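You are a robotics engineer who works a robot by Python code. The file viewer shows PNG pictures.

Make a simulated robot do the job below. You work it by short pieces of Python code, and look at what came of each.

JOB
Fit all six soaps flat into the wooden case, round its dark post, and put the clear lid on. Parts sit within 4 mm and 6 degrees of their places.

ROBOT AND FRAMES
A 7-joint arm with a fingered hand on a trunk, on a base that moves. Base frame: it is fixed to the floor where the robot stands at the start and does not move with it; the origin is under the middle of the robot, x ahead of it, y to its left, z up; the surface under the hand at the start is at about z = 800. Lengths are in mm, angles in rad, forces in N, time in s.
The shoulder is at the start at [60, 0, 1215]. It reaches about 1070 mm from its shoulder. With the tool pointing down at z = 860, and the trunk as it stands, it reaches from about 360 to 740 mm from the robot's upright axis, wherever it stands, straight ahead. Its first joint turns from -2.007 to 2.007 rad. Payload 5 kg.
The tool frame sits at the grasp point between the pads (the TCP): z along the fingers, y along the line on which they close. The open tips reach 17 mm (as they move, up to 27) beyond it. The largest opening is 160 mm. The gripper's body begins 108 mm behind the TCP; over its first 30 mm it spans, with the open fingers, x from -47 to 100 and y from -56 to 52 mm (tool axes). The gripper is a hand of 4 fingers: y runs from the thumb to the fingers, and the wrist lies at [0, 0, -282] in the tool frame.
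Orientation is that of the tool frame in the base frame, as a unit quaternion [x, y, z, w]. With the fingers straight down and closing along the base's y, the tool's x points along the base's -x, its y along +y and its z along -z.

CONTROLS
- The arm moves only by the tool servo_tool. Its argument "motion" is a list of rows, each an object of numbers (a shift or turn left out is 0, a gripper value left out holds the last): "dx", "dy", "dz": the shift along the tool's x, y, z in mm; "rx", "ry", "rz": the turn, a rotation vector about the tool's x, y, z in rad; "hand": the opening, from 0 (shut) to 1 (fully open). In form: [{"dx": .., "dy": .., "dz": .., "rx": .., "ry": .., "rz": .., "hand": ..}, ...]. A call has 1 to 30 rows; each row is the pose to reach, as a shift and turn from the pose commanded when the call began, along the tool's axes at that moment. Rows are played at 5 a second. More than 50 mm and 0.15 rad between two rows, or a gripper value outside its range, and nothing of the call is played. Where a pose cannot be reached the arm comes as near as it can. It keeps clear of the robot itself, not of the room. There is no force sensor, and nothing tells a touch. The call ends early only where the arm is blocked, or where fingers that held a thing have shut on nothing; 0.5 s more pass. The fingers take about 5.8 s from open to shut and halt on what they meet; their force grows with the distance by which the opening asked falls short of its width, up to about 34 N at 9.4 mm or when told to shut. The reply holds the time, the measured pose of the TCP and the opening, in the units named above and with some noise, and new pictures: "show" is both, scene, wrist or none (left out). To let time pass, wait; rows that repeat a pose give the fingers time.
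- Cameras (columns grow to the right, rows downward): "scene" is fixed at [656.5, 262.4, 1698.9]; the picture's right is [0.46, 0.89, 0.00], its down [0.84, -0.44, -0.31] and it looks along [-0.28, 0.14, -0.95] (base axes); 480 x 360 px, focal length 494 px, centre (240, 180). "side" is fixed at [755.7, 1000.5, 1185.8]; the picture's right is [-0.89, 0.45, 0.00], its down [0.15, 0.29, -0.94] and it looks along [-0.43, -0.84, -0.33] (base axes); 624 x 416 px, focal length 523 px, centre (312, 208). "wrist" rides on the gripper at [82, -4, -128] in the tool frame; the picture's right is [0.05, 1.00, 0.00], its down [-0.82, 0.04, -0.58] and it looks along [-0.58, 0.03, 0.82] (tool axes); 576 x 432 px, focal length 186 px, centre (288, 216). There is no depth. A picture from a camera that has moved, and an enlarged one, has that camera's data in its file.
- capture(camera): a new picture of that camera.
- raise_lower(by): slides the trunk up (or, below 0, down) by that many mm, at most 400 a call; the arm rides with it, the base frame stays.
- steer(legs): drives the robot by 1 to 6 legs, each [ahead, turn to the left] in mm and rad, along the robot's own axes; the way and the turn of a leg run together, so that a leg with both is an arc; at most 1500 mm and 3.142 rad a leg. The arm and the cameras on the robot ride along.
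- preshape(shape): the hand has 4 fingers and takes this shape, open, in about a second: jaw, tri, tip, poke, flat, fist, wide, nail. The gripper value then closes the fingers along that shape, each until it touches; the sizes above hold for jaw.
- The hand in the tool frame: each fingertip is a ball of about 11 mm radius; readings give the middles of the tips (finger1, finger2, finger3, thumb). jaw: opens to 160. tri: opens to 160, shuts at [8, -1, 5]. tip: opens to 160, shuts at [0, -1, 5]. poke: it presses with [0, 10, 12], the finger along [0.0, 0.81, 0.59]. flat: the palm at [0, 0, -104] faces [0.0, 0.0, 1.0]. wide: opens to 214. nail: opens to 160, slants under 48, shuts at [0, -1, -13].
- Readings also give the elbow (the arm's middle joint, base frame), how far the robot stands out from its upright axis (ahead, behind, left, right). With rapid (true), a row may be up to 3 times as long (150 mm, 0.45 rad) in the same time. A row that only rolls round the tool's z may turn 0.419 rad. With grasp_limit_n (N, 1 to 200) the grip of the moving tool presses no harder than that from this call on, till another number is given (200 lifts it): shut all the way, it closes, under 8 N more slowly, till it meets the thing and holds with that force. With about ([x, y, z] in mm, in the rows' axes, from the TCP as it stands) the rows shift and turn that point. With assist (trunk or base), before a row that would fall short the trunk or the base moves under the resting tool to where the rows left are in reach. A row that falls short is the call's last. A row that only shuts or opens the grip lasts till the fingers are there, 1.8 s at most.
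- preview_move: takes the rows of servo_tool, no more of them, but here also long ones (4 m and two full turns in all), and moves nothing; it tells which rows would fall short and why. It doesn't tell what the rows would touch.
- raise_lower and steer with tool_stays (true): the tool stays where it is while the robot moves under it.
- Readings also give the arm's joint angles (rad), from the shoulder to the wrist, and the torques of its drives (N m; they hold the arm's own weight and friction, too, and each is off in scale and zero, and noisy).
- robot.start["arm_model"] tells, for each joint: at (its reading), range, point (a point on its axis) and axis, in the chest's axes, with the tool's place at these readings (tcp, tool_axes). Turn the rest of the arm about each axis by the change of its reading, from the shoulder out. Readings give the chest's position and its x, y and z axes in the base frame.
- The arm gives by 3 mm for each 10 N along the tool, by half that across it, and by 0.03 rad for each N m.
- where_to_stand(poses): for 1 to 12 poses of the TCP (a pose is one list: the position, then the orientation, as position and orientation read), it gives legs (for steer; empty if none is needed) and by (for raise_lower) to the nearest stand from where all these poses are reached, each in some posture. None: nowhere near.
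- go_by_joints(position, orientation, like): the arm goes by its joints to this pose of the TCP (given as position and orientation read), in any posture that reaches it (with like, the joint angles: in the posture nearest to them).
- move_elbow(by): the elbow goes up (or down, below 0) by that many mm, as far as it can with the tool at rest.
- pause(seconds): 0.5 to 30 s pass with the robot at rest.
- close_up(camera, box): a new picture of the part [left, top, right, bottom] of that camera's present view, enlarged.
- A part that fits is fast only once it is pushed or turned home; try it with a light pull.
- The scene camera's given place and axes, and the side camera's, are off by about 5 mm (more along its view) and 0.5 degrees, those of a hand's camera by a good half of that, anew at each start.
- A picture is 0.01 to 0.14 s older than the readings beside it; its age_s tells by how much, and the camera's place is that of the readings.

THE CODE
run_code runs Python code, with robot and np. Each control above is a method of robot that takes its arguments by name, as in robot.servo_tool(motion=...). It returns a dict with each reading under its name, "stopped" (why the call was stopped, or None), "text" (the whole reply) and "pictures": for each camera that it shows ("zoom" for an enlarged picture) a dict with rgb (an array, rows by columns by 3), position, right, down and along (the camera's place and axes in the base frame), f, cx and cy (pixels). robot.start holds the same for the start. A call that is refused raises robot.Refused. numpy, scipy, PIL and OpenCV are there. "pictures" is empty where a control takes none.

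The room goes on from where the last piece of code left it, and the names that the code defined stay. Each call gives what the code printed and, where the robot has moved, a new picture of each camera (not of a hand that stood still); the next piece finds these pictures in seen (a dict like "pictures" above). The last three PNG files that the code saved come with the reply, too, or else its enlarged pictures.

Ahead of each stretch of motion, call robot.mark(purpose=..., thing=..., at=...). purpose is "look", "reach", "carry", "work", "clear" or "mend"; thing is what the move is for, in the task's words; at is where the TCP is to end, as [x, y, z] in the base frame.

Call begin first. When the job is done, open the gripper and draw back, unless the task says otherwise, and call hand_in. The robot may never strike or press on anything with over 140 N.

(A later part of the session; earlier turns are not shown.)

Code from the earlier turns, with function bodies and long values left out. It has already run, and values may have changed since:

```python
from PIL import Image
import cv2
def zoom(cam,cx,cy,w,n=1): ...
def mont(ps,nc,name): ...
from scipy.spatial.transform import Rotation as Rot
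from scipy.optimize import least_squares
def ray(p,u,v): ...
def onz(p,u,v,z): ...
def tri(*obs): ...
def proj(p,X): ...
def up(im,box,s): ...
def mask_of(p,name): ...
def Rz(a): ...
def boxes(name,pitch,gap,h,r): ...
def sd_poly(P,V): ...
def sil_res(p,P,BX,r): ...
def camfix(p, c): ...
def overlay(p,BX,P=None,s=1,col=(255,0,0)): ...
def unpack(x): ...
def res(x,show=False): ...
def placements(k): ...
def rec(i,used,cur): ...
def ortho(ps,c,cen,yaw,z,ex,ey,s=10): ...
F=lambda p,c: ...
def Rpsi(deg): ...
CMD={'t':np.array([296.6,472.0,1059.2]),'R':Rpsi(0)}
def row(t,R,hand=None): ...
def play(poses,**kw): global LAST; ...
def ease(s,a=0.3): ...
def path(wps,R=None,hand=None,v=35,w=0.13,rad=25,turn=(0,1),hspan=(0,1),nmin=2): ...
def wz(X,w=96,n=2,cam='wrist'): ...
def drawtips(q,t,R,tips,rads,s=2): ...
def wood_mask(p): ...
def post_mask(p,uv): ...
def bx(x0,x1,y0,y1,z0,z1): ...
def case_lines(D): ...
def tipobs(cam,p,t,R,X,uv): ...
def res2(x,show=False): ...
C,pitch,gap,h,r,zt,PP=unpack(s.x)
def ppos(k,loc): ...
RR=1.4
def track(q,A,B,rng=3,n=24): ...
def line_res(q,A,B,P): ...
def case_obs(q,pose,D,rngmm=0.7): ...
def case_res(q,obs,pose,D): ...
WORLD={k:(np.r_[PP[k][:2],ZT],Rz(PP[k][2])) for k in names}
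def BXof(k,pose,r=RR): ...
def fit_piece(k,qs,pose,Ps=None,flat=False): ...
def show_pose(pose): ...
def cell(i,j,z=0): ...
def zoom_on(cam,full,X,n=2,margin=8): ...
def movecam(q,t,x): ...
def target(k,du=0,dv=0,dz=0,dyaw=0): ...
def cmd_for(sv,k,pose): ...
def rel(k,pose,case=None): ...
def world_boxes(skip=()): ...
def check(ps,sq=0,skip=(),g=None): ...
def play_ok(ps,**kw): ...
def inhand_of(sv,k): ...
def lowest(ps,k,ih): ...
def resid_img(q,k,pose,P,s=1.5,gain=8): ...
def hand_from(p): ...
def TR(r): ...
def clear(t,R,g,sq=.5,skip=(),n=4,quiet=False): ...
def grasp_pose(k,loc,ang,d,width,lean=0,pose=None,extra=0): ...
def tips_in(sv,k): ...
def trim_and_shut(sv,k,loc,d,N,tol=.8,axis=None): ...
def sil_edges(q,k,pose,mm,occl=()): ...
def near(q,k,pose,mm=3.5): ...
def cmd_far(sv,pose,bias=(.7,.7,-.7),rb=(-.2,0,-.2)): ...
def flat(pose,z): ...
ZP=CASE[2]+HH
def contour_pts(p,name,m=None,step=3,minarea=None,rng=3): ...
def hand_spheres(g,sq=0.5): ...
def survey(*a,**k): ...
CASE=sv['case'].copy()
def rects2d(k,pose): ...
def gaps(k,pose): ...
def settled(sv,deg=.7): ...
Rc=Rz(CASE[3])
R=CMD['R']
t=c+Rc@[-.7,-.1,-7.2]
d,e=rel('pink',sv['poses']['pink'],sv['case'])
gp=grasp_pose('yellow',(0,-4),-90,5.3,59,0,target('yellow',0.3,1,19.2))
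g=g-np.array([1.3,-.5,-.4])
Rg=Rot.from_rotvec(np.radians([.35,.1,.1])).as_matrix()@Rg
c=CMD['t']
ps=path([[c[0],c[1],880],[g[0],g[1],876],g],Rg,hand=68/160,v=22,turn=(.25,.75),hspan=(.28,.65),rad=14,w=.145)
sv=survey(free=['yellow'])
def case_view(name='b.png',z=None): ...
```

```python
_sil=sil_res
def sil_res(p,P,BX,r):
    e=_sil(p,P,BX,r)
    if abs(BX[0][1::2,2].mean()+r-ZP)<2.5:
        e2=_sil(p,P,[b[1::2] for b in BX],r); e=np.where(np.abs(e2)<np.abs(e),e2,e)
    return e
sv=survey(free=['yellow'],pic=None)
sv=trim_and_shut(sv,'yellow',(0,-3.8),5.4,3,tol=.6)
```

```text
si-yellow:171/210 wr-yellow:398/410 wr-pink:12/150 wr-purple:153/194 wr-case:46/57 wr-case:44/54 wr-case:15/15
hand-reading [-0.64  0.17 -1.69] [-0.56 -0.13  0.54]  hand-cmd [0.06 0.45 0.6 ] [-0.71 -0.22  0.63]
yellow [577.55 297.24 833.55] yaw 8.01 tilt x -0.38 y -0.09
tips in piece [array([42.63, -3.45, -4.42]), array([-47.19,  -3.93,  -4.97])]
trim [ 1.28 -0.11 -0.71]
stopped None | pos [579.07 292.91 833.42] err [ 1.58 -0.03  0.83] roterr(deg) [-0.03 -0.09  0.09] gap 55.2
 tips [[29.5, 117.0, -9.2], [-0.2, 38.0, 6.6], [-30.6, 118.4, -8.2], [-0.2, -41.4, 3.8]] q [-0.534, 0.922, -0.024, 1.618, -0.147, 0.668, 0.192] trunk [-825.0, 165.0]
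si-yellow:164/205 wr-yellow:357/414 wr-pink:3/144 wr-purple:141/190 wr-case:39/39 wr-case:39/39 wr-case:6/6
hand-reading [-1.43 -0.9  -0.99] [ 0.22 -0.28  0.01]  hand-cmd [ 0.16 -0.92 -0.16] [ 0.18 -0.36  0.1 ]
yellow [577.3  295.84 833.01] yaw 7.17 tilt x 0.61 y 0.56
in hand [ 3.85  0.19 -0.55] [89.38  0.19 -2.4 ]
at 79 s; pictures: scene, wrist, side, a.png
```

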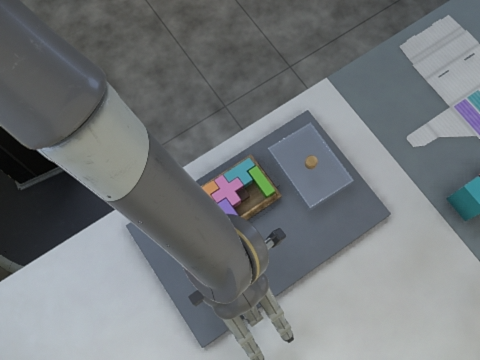

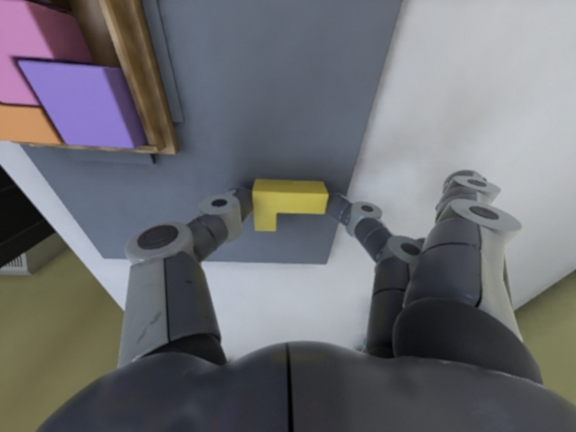

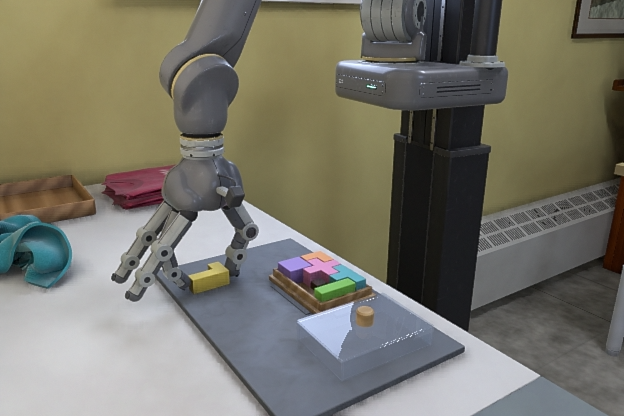

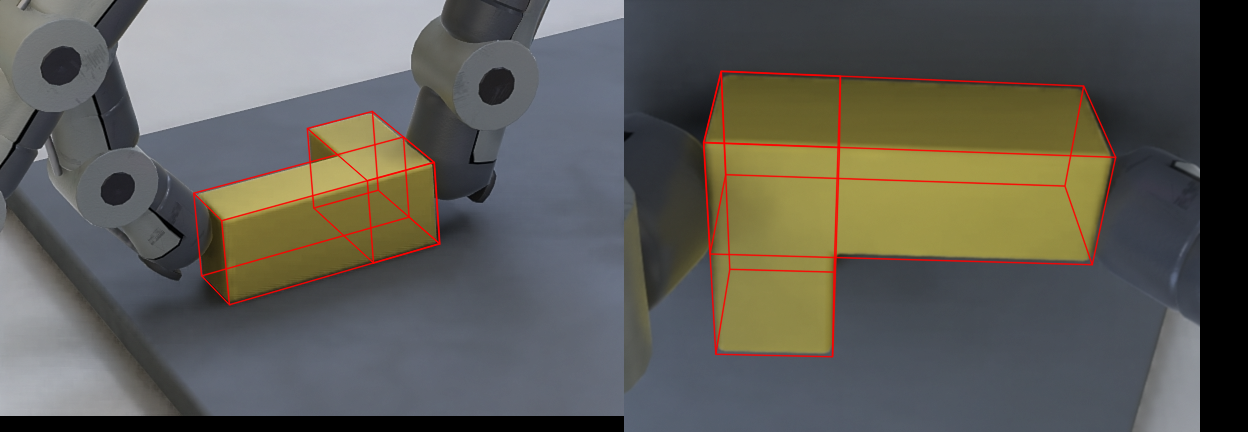

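```python
tH,RH=cmd_far(sv,target('yellow',2,.5,29),bias=(1,1.1,-.4),rb=(-.25,-.3,0))
robot.mark(purpose='carry',thing='yellow L-shaped soap',at=[float(v) for v in tH-[2,0,10]])
c=CMD['t']; ps=path([[c[0],c[1],884],[tH[0],tH[1],886],tH],RH,v=21,turn=(.1,.88),rad=16,w=.14)
lowest(ps,'yellow',sv['inhand']); assert check(ps,1.2,['yellow'],56)>1
r=play_ok(ps); print(r['clock'])
sv=survey('yellow',sv['inhand'],casefree=True); rel('yellow',sv['poses']['yellow'],sv['case']); print(gaps('yellow',sv['poses']['yellow']))
```

```text
lowest over rim [-19.1, -14.9, -7.8, 2.1, 14.8, 28.4, 31.2, 31.4, 31.6, 31.9, 32.1, 32.3, 32.6, 32.8, 32.7, 29.5, 22.9, 18.6, 17.2]
19 rows; least room (5.0, 'tnail-1', 'mat')
stopped None | pos [454.05 390.61 870.91] err [-0.55 -0.46  0.86] roterr(deg) [-0.41  0.04  0.18] gap 55.2
 tips [[29.7, 110.5, -3.9], [-0.2, 38.0, 6.6], [-30.3, 110.6, -3.5], [-0.1, -40.6, 3.3]] q [-1.126, 0.867, -0.438, 1.721, 0.271, 0.812, 1.662] trunk [-825.0, 165.0]
82.9
wr-green:23/78 wr-teal:60/93 si-yellow:132/148 wr-yellow:400/415 wr-pink:76/129 wr-purple:31/49 sc-case:48/51 sc-case:38/42 si-case:141/144 wr-case:0/0 wr-case:0/0 wr-case:45/45 wr-case:43/46
hand-reading [ 0.96  0.62 -1.15] [-0.07  0.24  0.01]  hand-cmd [ 0.41  0.16 -0.28] [-0.48  0.28  0.19]
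case moved [-0.06 -0.05] -0.04479224944327084
yellow [458.98 391.63 870.41] yaw -82.66 tilt x -0.65 y 0.53
in hand [ 3.98  0.17 -0.7 ] [89.63  0.18 -1.98]
yellow off its place (u,v,z) [ 1.49 -0.25 29.22] turn (u,v,z) deg [-0.58  0.61  0.49]
{'wall': -0.48, 'green': 2.24, 'teal': 2.24, 'pink': 2.55, 'purple': 1.28, 'post': 0.11}
at 83 s; pictures: scene, wrist, side, a.png
```

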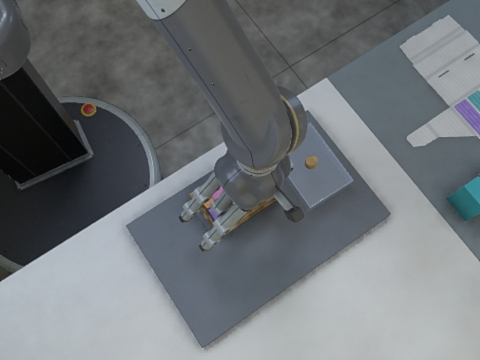

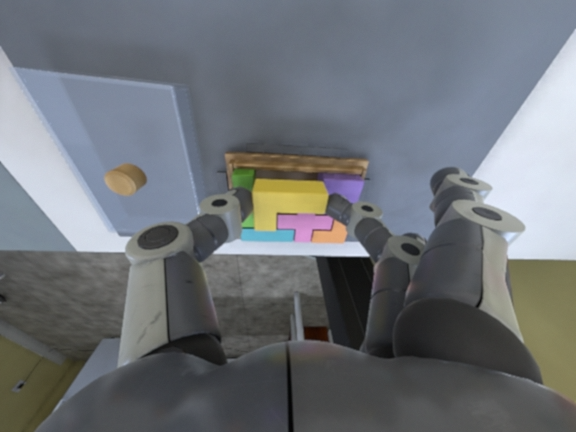

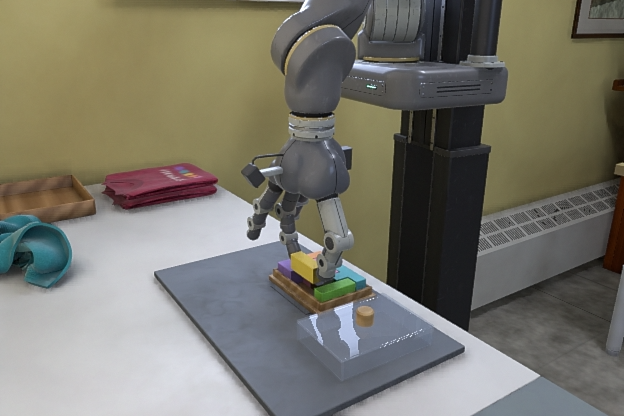

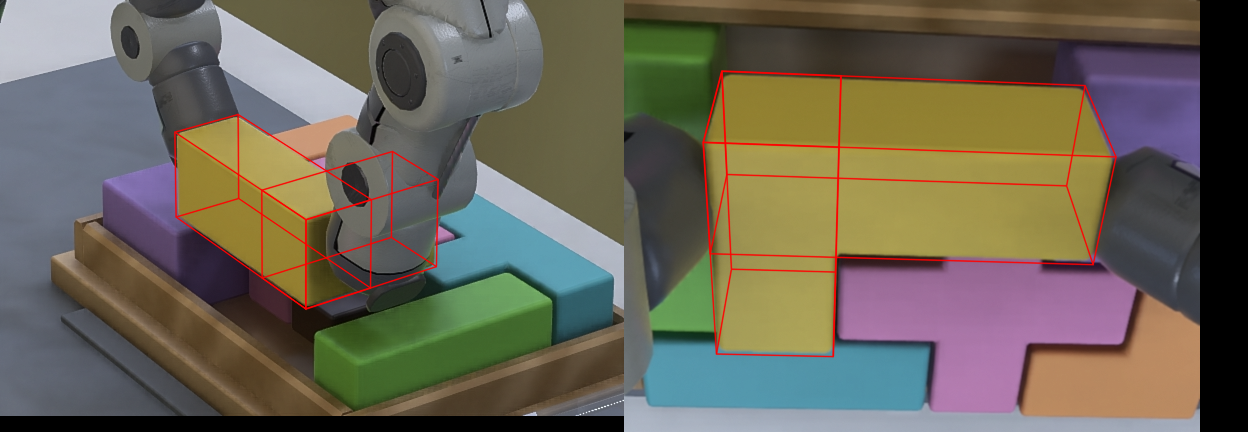

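```python
ps=[(*cmd_for(sv,'yellow',target('yellow',*a)),None) for a in [(.8,.3,27),(.6,.4,23.5),(.3,.8,20.4)]]
check(ps,1,['yellow'],56)
r=play_ok(ps)
sv=survey('yellow',sv['inhand'],casefree=True); rel('yellow',sv['poses']['yellow'],sv['case']); print(gaps('yellow',sv['poses']['yellow']))
clear(*sv['hand'],56,1,['yellow'])
```

```text
3 rows; least room (1.3, 'tnail-1', 'green')
stopped None | pos [453.77 391.15 861.73] err [ 0.43 -0.93  0.55] roterr(deg) [-0.45 -0.32  0.15] gap 55.2
 tips [[29.7, 110.5, -3.9], [-0.2, 38.0, 6.6], [-30.3, 110.6, -3.5], [-0.1, -40.6, 3.3]] q [-1.129, 0.874, -0.433, 1.735, 0.298, 0.766, 1.676] trunk [-825.0, 165.0]
wr-green:25/89 wr-teal:83/131 si-yellow:132/147 wr-yellow:387/438 wr-pink:88/142 wr-purple:37/63 sc-case:51/55 sc-case:47/50 si-case:139/146 wr-case:0/0 wr-case:0/0 wr-case:42/44 wr-case:40/42
hand-reading [0.5  1.18 0.39] [ 0.13  0.34 -0.14]  hand-cmd [0.93 0.24 0.94] [-0.32  0.02  0.01]
case moved [-0.05 -0.04] -0.06975377523055966
yellow [458.23 392.61 862.87] yaw -83.37 tilt x 0.34 y -0.30
in hand [ 3.97  0.23 -0.73] [89.55  0.24 -2.15]
yellow off its place (u,v,z) [ 0.86  0.82 21.68] turn (u,v,z) deg [ 0.3  -0.34 -0.19]
{'wall': -0.15, 'green': 0.83, 'teal': 2.17, 'pink': 2.0, 'purple': 2.76, 'post': 1.82}
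[(2.0, 'tnail-1', 'green'), (2.0, 'tnail1', 'green'), (2.6, 'thumb', 'green'), (3.4, 'fnail-1', 'purple')]
at 84 s; pictures: scene, wrist, side, a.png
```

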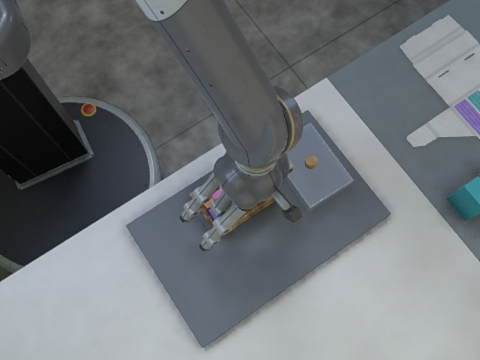

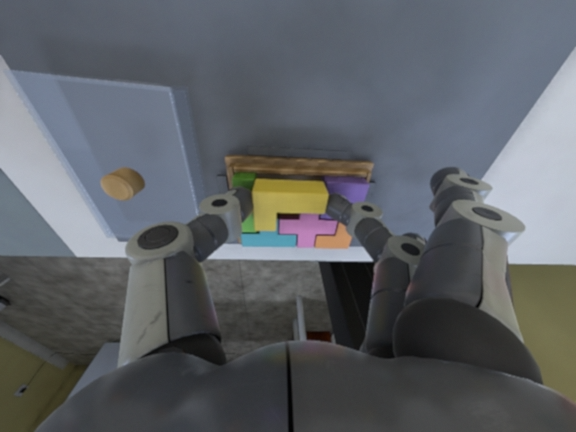

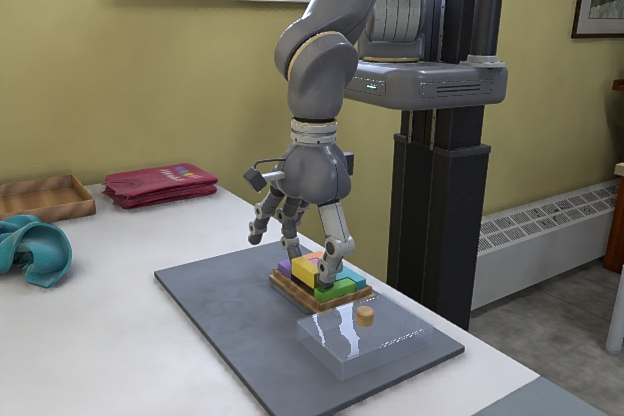

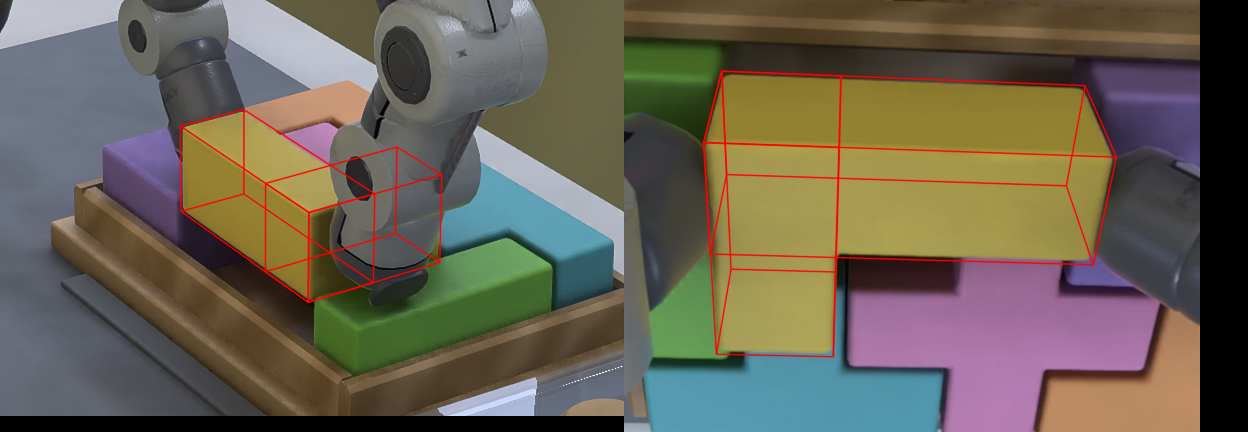

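```python
t=CMD['t']+Rc@[-1.0,0,-1.5]
r=play_ok([(t,CMD['R'],None)])
sv=survey('yellow',sv['inhand'],casefree=True); d,e=rel('yellow',sv['poses']['yellow'],sv['case']); G=gaps('yellow',sv['poses']['yellow']); print(G)
assert min(G.values())>0.25
robot.mark(purpose='clear',thing='yellow L-shaped soap',at=[float(v) for v in t])
r=play_ok([(t,CMD['R'],68/160)])
WORLD['yellow']=target('yellow',d[0],d[1])
sv=survey(free=['yellow'],casefree=True); rel('yellow',sv['poses']['yellow'],sv['case'])
```

```text
stopped None | pos [451.16 391.7  861.19] err [-1.19 -0.26  1.51] roterr(deg) [-0.42 -0.27  0.16] gap 55.2
 tips [[29.7, 110.5, -3.9], [-0.2, 38.0, 6.6], [-30.3, 110.6, -3.5], [-0.1, -40.6, 3.3]] q [-1.129, 0.873, -0.431, 1.74, 0.302, 0.759, 1.676] trunk [-825.0, 165.0]
wr-green:21/69 wr-teal:80/131 si-yellow:117/144 wr-yellow:390/434 wr-pink:88/144 wr-purple:35/68 sc-case:58/62 sc-case:49/52 si-case:141/146 wr-case:0/0 wr-case:0/0 wr-case:44/44 wr-case:42/45
hand-reading [ 1.52  0.48 -0.52] [ 0.16  0.19 -0.11]  hand-cmd [0.34 0.21 0.99] [-0.26 -0.08  0.05]
case moved [-0.03 -0.05] -0.0516245131552173
yellow [456.69 392.49 861.46] yaw -83.30 tilt x 0.32 y -0.35
in hand [ 4.01  0.21 -0.77] [89.58  0.18 -2.08]
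yellow off its place (u,v,z) [-0.71  0.88 20.27] turn (u,v,z) deg [ 0.27 -0.39 -0.14]
{'wall': 1.42, 'green': 0.82, 'teal': 0.63, 'pink': 0.51, 'purple': 2.81, 'post': 0.3}
stopped None | pos [451.35 391.91 860.99] err [-1.   -0.05  1.31] roterr(deg) [-0.42 -0.27  0.15] gap 68.0
 tips [[30.4, 123.5, -13.4], [-0.2, 44.0, 7.2], [-30.9, 121.1, -12.2], [0.2, -46.6, 4.2]] q [-1.129, 0.874, -0.431, 1.738, 0.302, 0.761, 1.677] trunk [-825.0, 165.0]
wr-green:36/97 wr-teal:104/156 sc-yellow:19/64 si-yellow:33/126 wr-yellow:224/398 wr-pink:107/167 wr-purple:36/90 sc-case:56/61 sc-case:50/52 si-case:138/141 wr-case:0/0 wr-case:0/0 wr-case:43/43 wr-case:44/47
hand-reading [ 1.45  0.57 -0.9 ] [ 0.06  0.2  -0.03]  hand-cmd [0.45 0.51 0.41] [-0.35 -0.07  0.12]
case moved [ 0.01 -0.03] -0.028140731011475763
yellow [458.84 393.11 840.85] yaw -83.92 tilt x 0.99 y 10.86
yellow off its place (u,v,z) [ 1.47  1.21 -0.34] turn (u,v,z) deg [ 2.2  10.68 -0.69]
at 86 s; pictures: scene, wrist, side, a.png
```

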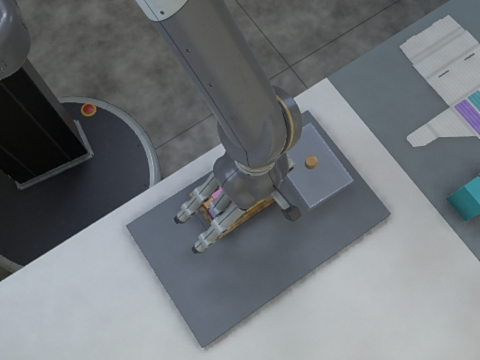

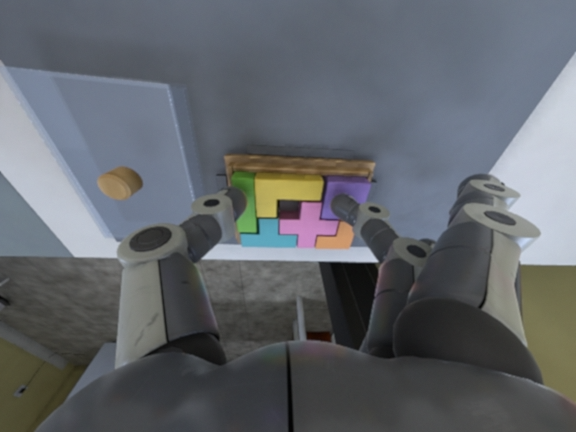

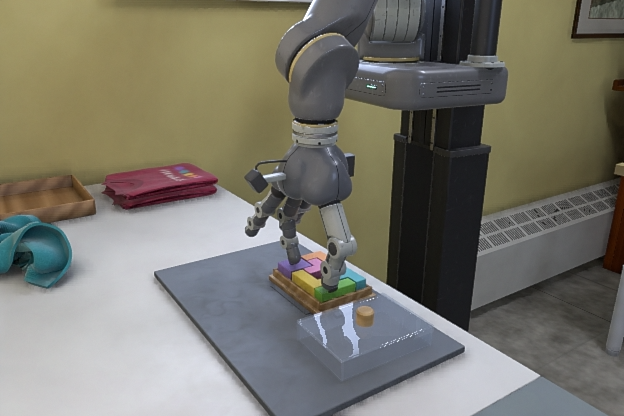

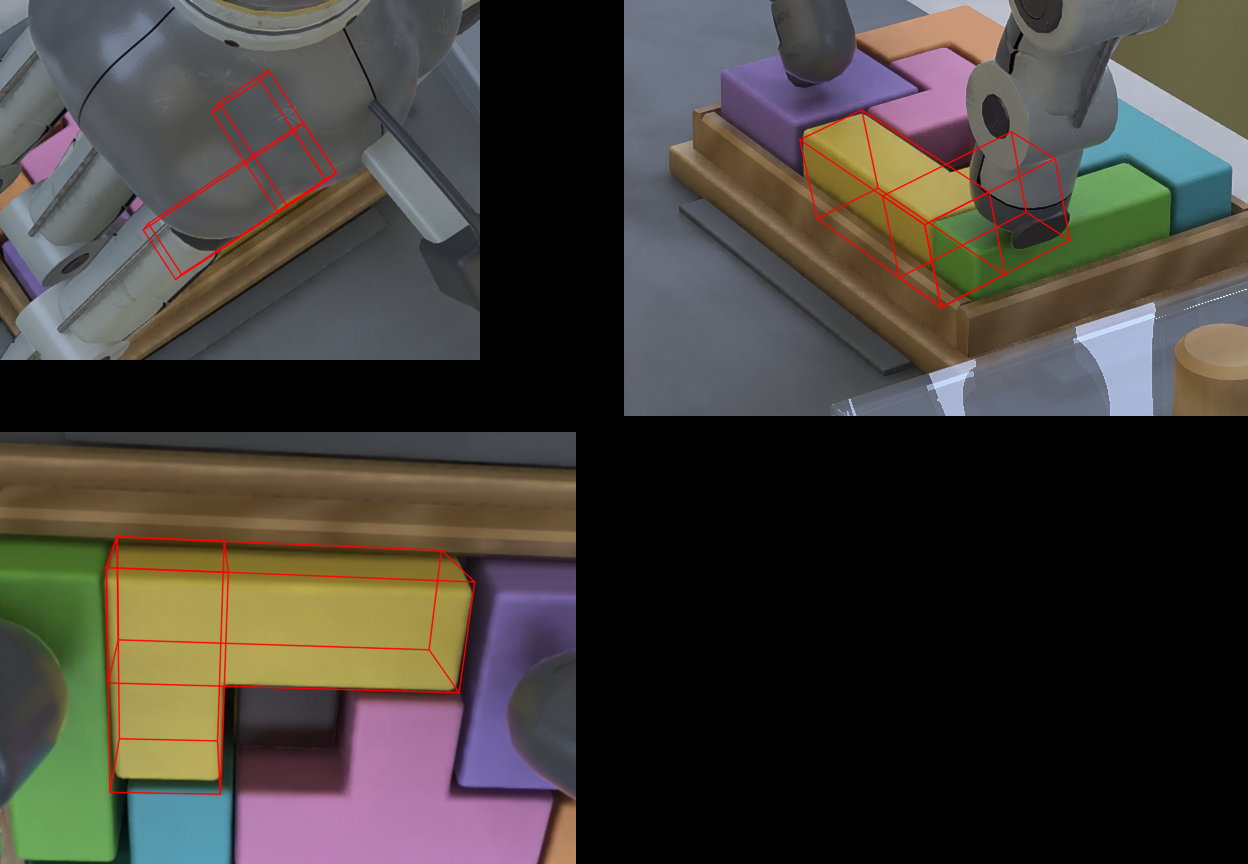

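```python
def fit_flat(k,obs,pose):
    mk=lambda x:(pose[0]+[x[0],x[1],x[3]],Rz(x[2])@pose[1])
    f=lambda x:np.concatenate([sil_res(q,P,BXof(k,mk(x)),RR) for q,P in obs])
    x=np.zeros(4)
    for fs in (1.5,.7): s=least_squares(f,x,x_scale=[1,1,.03,1],loss='cauchy',f_scale=fs); x=s.x
    print('inl',np.mean(np.abs(s.fun)<1)); return mk(x)
ob=[(q,P) for cam,k,q,P in sv['ob'] if k=='yellow']
py=fit_flat('yellow',ob,target('yellow',0,1)); rel('yellow',py); WORLD['yellow']=flat(py,ZP)
KN=np.array([445.16,526.41,856.1])
kq=[camfix(wz(KN-[0,0,10],105,4,'side'),C['side']),movecam(camfix(wz(KN-[0,0,10],96,3),C['wrist']),sv['read'][0],sv['x']),camfix(wz(KN-[0,0,10],80,4,'scene'),C['scene'])]
def ring(q,im,c,r,s,col=(255,0,0),R=np.eye(3)):
    th=np.linspace(0,6.283,80); V=proj(q,c+np.stack([r*np.cos(th),r*np.sin(th),0*th],1)@R.T)*s-.5
    cv2.polylines(im,[(V*16).astype(np.int32)],True,col,1,cv2.LINE_AA,4)
o=[]
for q in kq:
    s_=3 if q is not kq[1] else 1.5; im=cv2.resize(q['rgb'],None,fx=s_,fy=s_,interpolation=cv2.INTER_CUBIC)
    for dz,rr in ((0,9),(-2.5,11),(-18.3,11)): ring(q,im,KN+[0,0,dz],rr,s_)
    c=(proj(q,KN-[0,0,9])*s_).astype(int); o.append(im[max(c[1]-270,0):c[1]+270,max(c[0]-260,0):c[0]+260])
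mont(o,3,'b.png'); mont([overlay(q,BXof('yellow',py,0)) for q,P in ob[1:]],2,'a.png')
lq=camfix(wz(np.array([510,582,822.]),105,4,'side'),C['side']); Image.fromarray(up(lq['rgb'],[60,40,560,380],3)).save('c.png')
```

```text
inl 0.5782312925170068
yellow off its place (u,v,z) [0.57 1.52 0.02] turn (u,v,z) deg [0.   0.   0.35]
at 86 s; pictures: b.png, a.png, c.png
```

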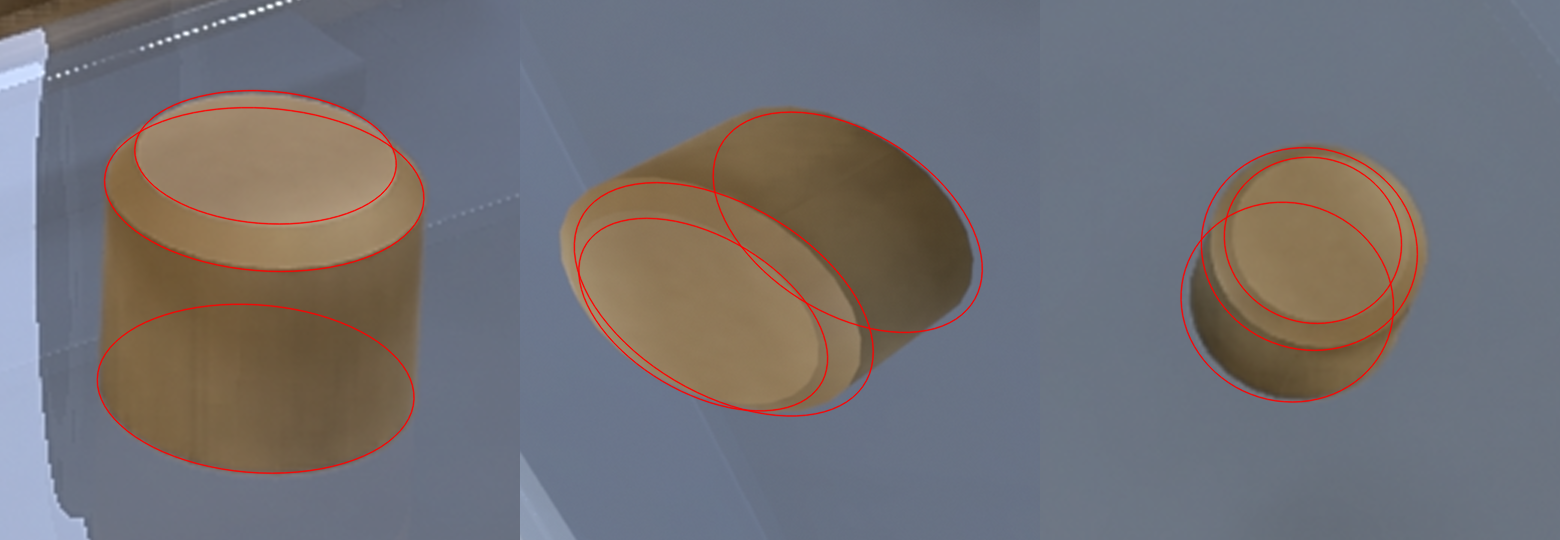

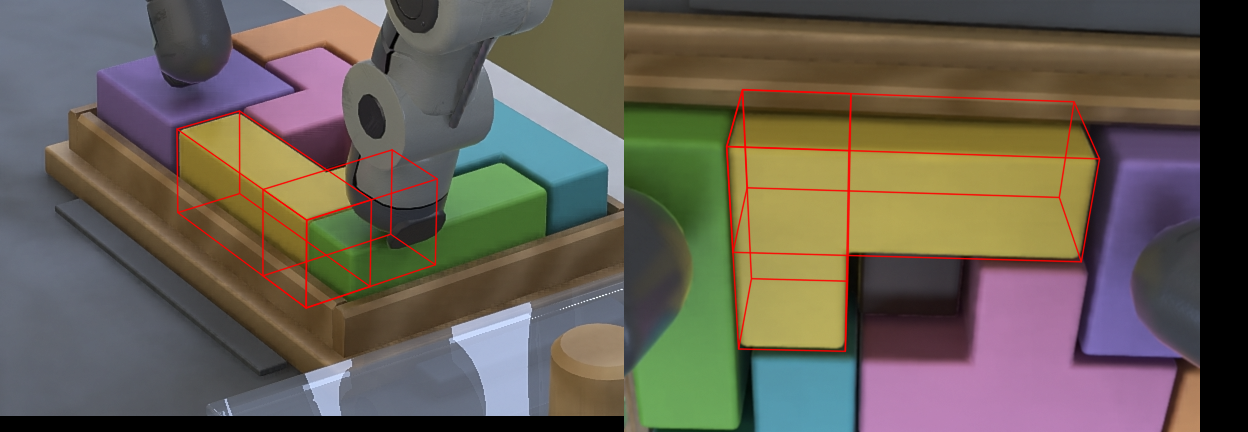

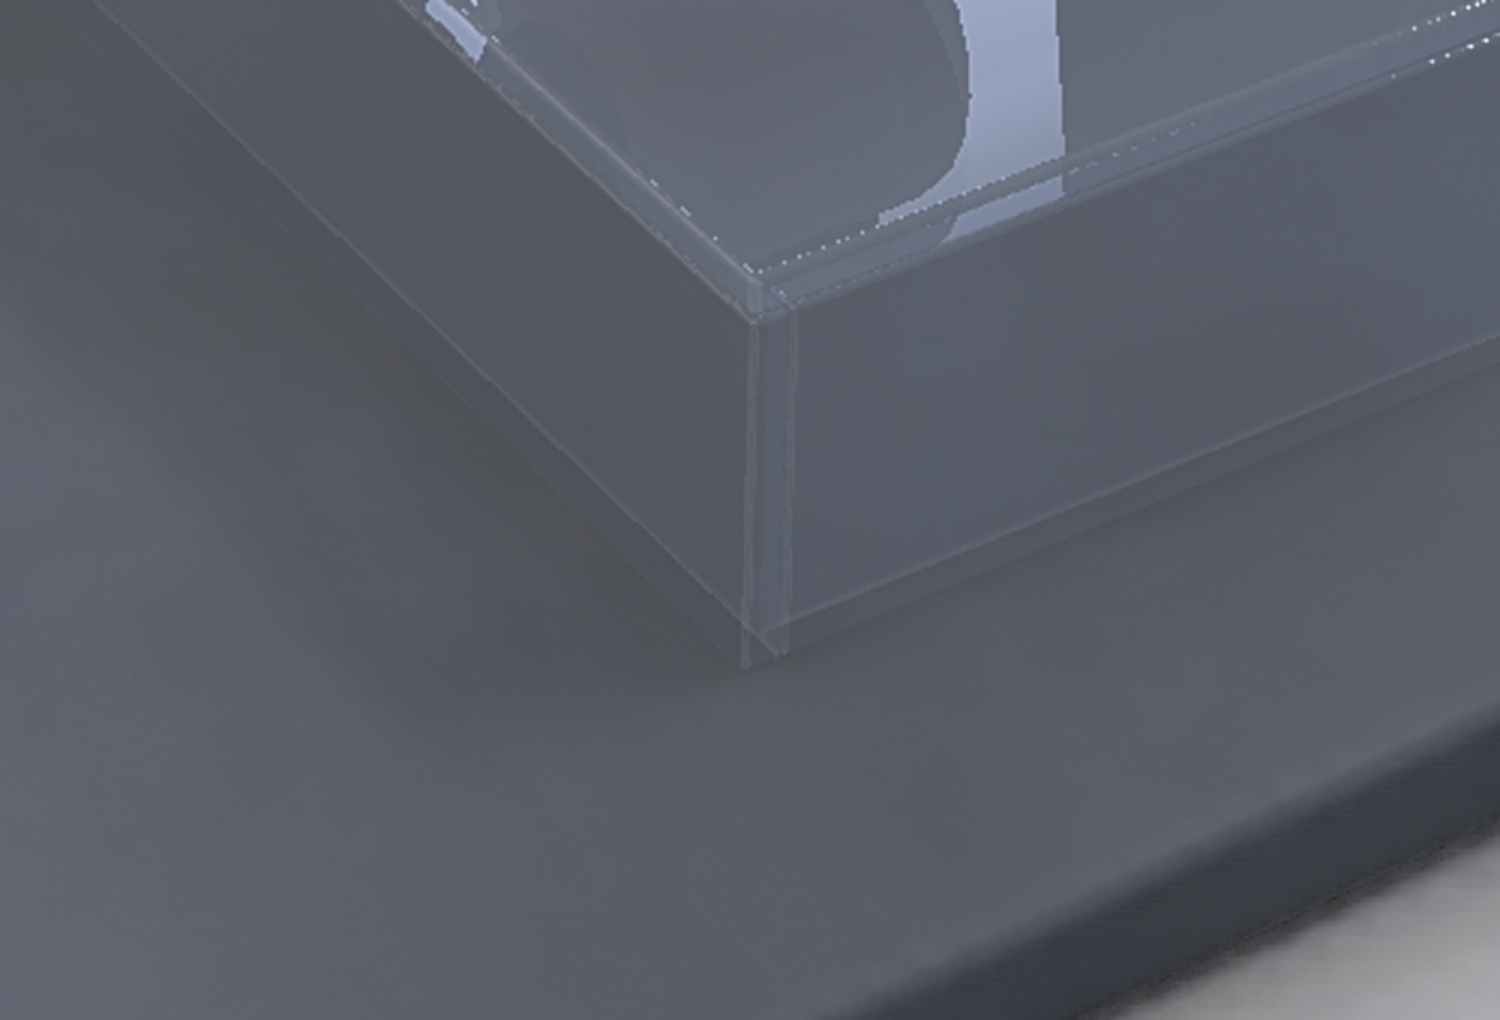

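```python
LS=[zoom('scene',x,y,80,4) for x in (295,330) for y in (145,185)]
LID=np.array([445.4,527.3,837.9,np.radians(5.08)])
im=ortho(LS,C['scene'],LID[:2],LID[3]-np.pi/2,LID[2],60,80).astype(float)
g_=np.clip((im-70)*3,0,255).astype(np.uint8); Image.fromarray(g_).save('a.png')
LD=[zoom('side',x,y,105,4) for x in (335,400) for y in (318,355)]
im=ortho(LD,C['side'],LID[:2],LID[3]-np.pi/2,809.25,60,80).astype(float)
Image.fromarray(np.clip((im-65)*3.5,0,255).astype(np.uint8)).save('b.png')
```

```text
at 86 s; pictures: a.png, b.png
```

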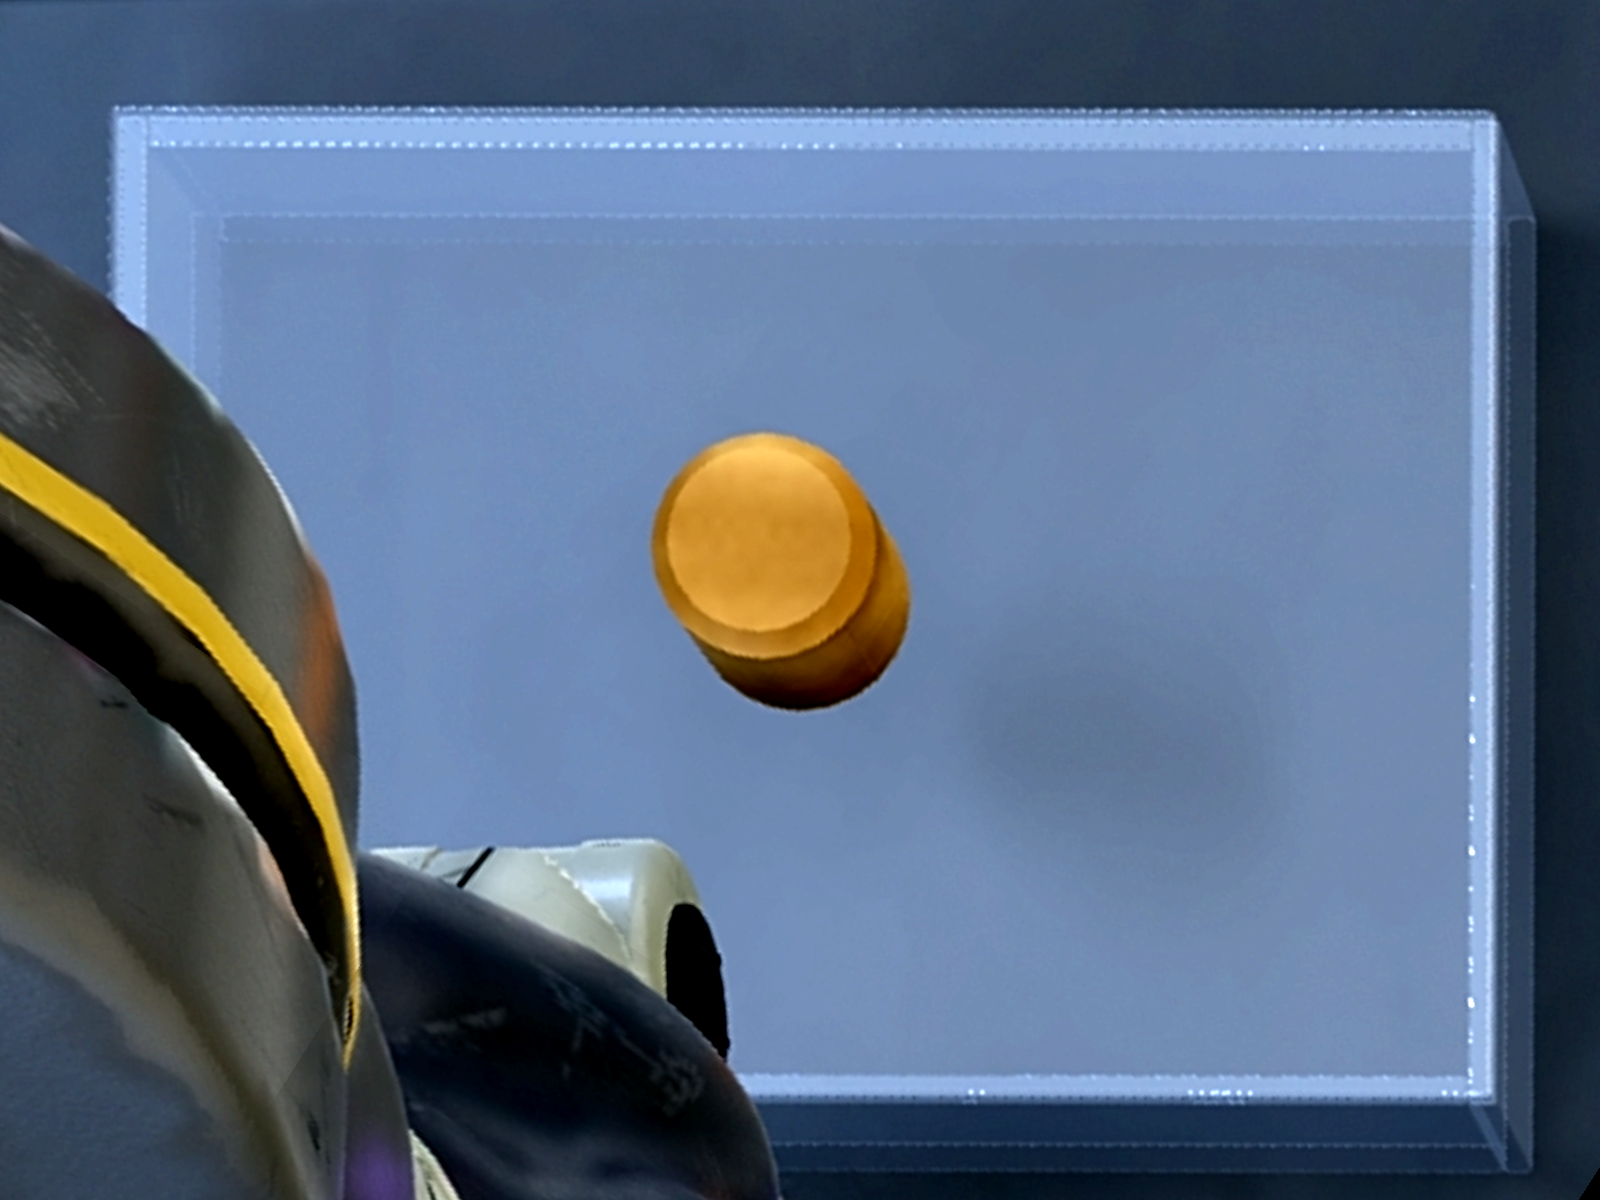

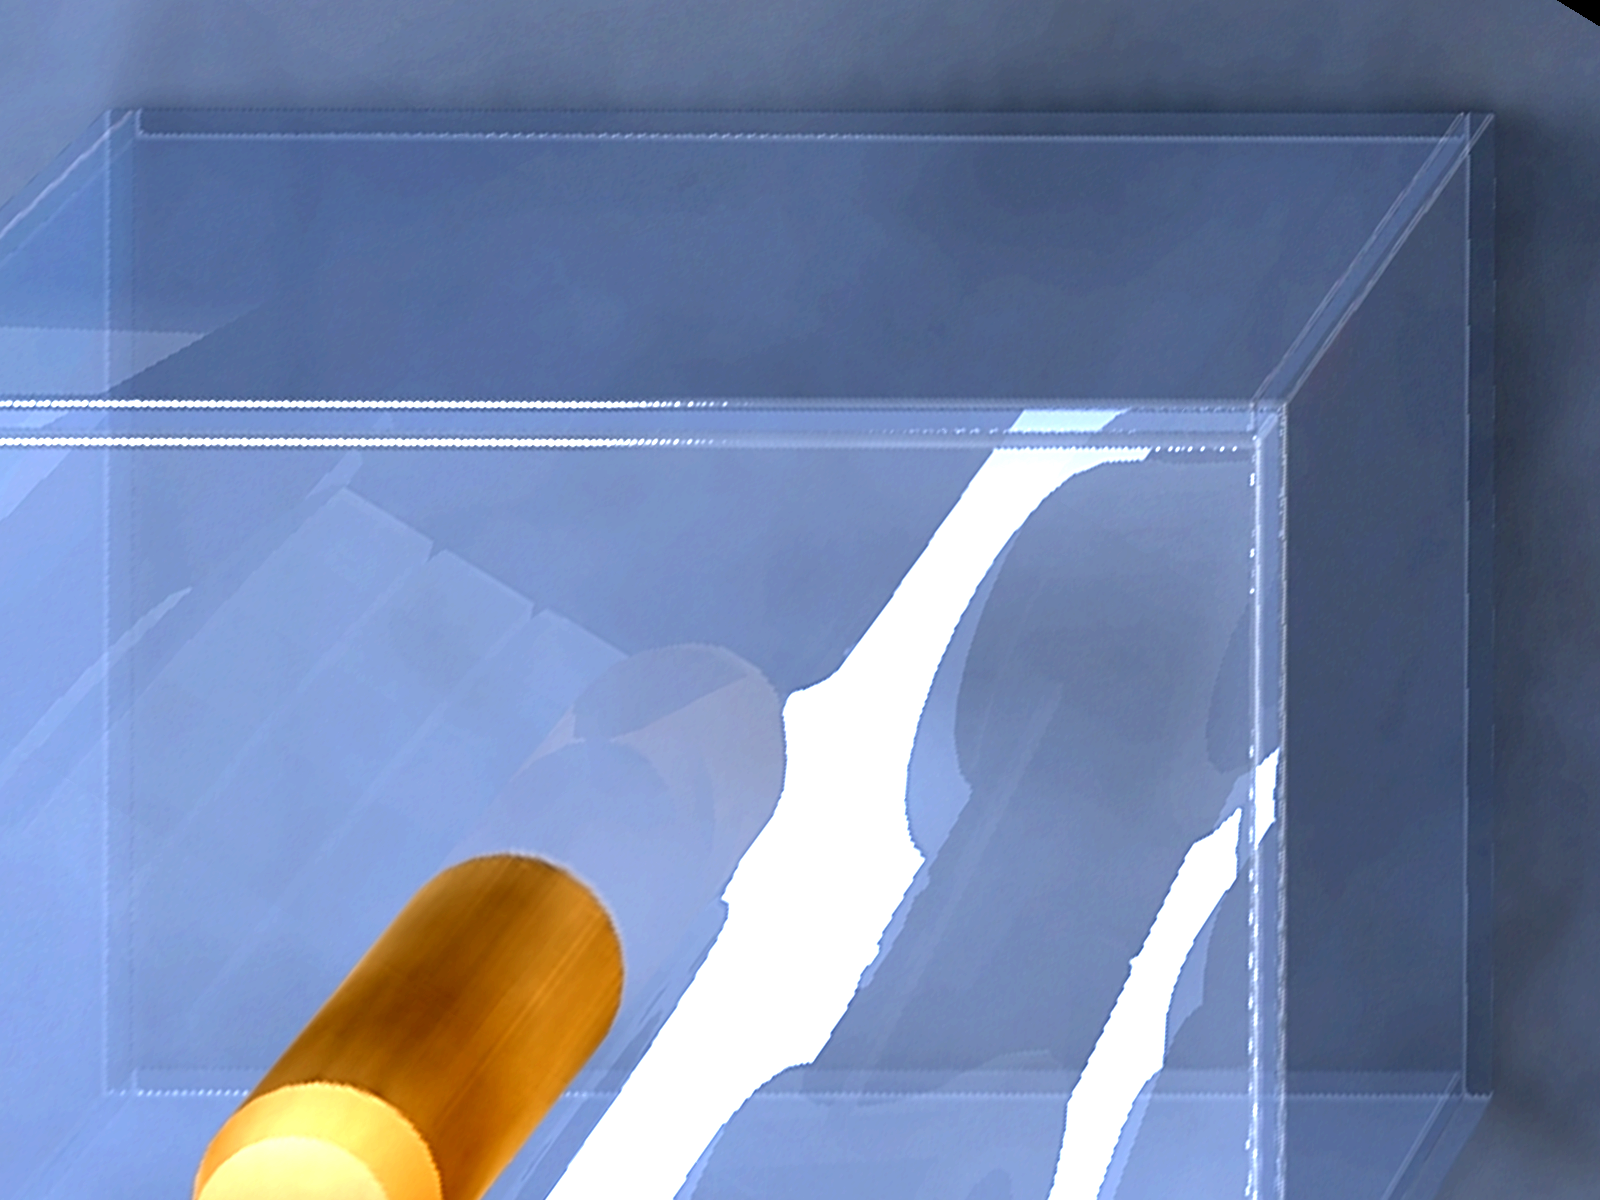

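```python
LID=np.array([445.4,527.0,838.2,np.radians(4.88)])
LP=(LID[:3].copy(),Rz(LID[3]))
g,Rg=grasp_pose(None,(0,0),180,10,99,0,LP); g=g-np.array([1.0,.6,-.3]); Rg=Rot.from_rotvec(np.radians([.3,.05,0])).as_matrix()@Rg
c=CMD['t']; ps=path([[c[0],c[1]+3,893],[g[0],g[1],893]],Rg,hand=125/160,v=22,turn=(.2,1),hspan=(.15,1),rad=25)
assert check(ps)>-1
robot.mark(purpose='reach',thing='clear lid',at=[float(v) for v in g])
r=play_ok(ps)
r=robot.preshape(shape='jaw'); LAST=r; CMD['hand']=1.0; print(r['fingertips'],r['finger_gap'])
def hand_spheres(g,sq=0):
    yf=g/2+10.5; yt=-g/2-12.5; a=np.radians(np.interp(g,[53,160],[45,0])); b=np.radians(np.interp(g,[53,160],[21,-12]))
    S={'thumb':([0,yt,4],13.3),'tnail':([0,yt-8,10],6),'tkn':([0,yt-25*np.sin(b),4-25*np.cos(b)],12.5)}
    for x in (-30,0,30):
        S[f'f{x}']=([x,yf,6],11); S[f'fn{x}']=([x,yf+7,11],6); S[f'fk{x}']=([x,yf+26*np.sin(a),6-26*np.cos(a)],11.5)
    return S
sv=survey(pic=None)
ps=path([g+[0,0,30],g],Rg,hand=107/160,hspan=(0,.62),nmin=15); check(ps)
print([clear(p[0],p[1],160*p[2],0,quiet=True) for p in ps])
case_view()
```

```text
11 rows; least room (0.7, 'tnail-1', 'green')
stopped None | pos [444.09 527.48 892.71] err [-0.28  0.69 -0.29] roterr(deg) [-0.36 -0.12 -0.3 ] gap 124.8
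 tips [[30.6, 124.5, -15.0], [0.1, 72.7, 6.9], [-29.4, 125.6, -14.8], [0.2, -75.1, 3.8]] q [-1.236, 1.009, -0.471, 1.351, 0.202, 1.068, 1.852] trunk [-825.0, 165.0]
[[29.7, 92.3, 6.0], [0.2, 90.3, 7.1], [-30.2, 90.9, 5.6], [0.2, -91.9, 3.9]] 159.7
wr-green:56/75 wr-teal:24/61 wr-yellow:28/47 wr-purple:31/50 wr-case:0/0 wr-case:60/60 wr-case:29/29 wr-case:75/75
hand-reading [ 1.25  0.75 -0.39] [ 0.14  0.3  -0.04]  hand-cmd [ 2.04  1.02 -1.27] [-0.14  0.2  -0.34]
15 rows; least room (1.6, 'fn0', 'floor')
[(35.3, 'f0', 'green'), (33.4, 'f-30', 'green'), (30.3, 'fn-30', 'green'), (25.9, 'fn-30', 'green'), (20.4, 'fn0', 'green'), (15.2, 'fn0', 'green'), (10.7, 'fn0', 'green'), (7.9, 'fn0', 'green'), (7.1, 'thumb', 'lid'), (3.6, 'thumb', 'lid'), (2.5, 'thumb', 'lid'), (2.5, 'thumb', 'lid'), (2.5, 'thumb', 'lid'), (2.1, 'fn0', 'floor'), (1.6, 'fn0', 'floor')]
at 89 s; pictures: scene, wrist, side, b.png
```

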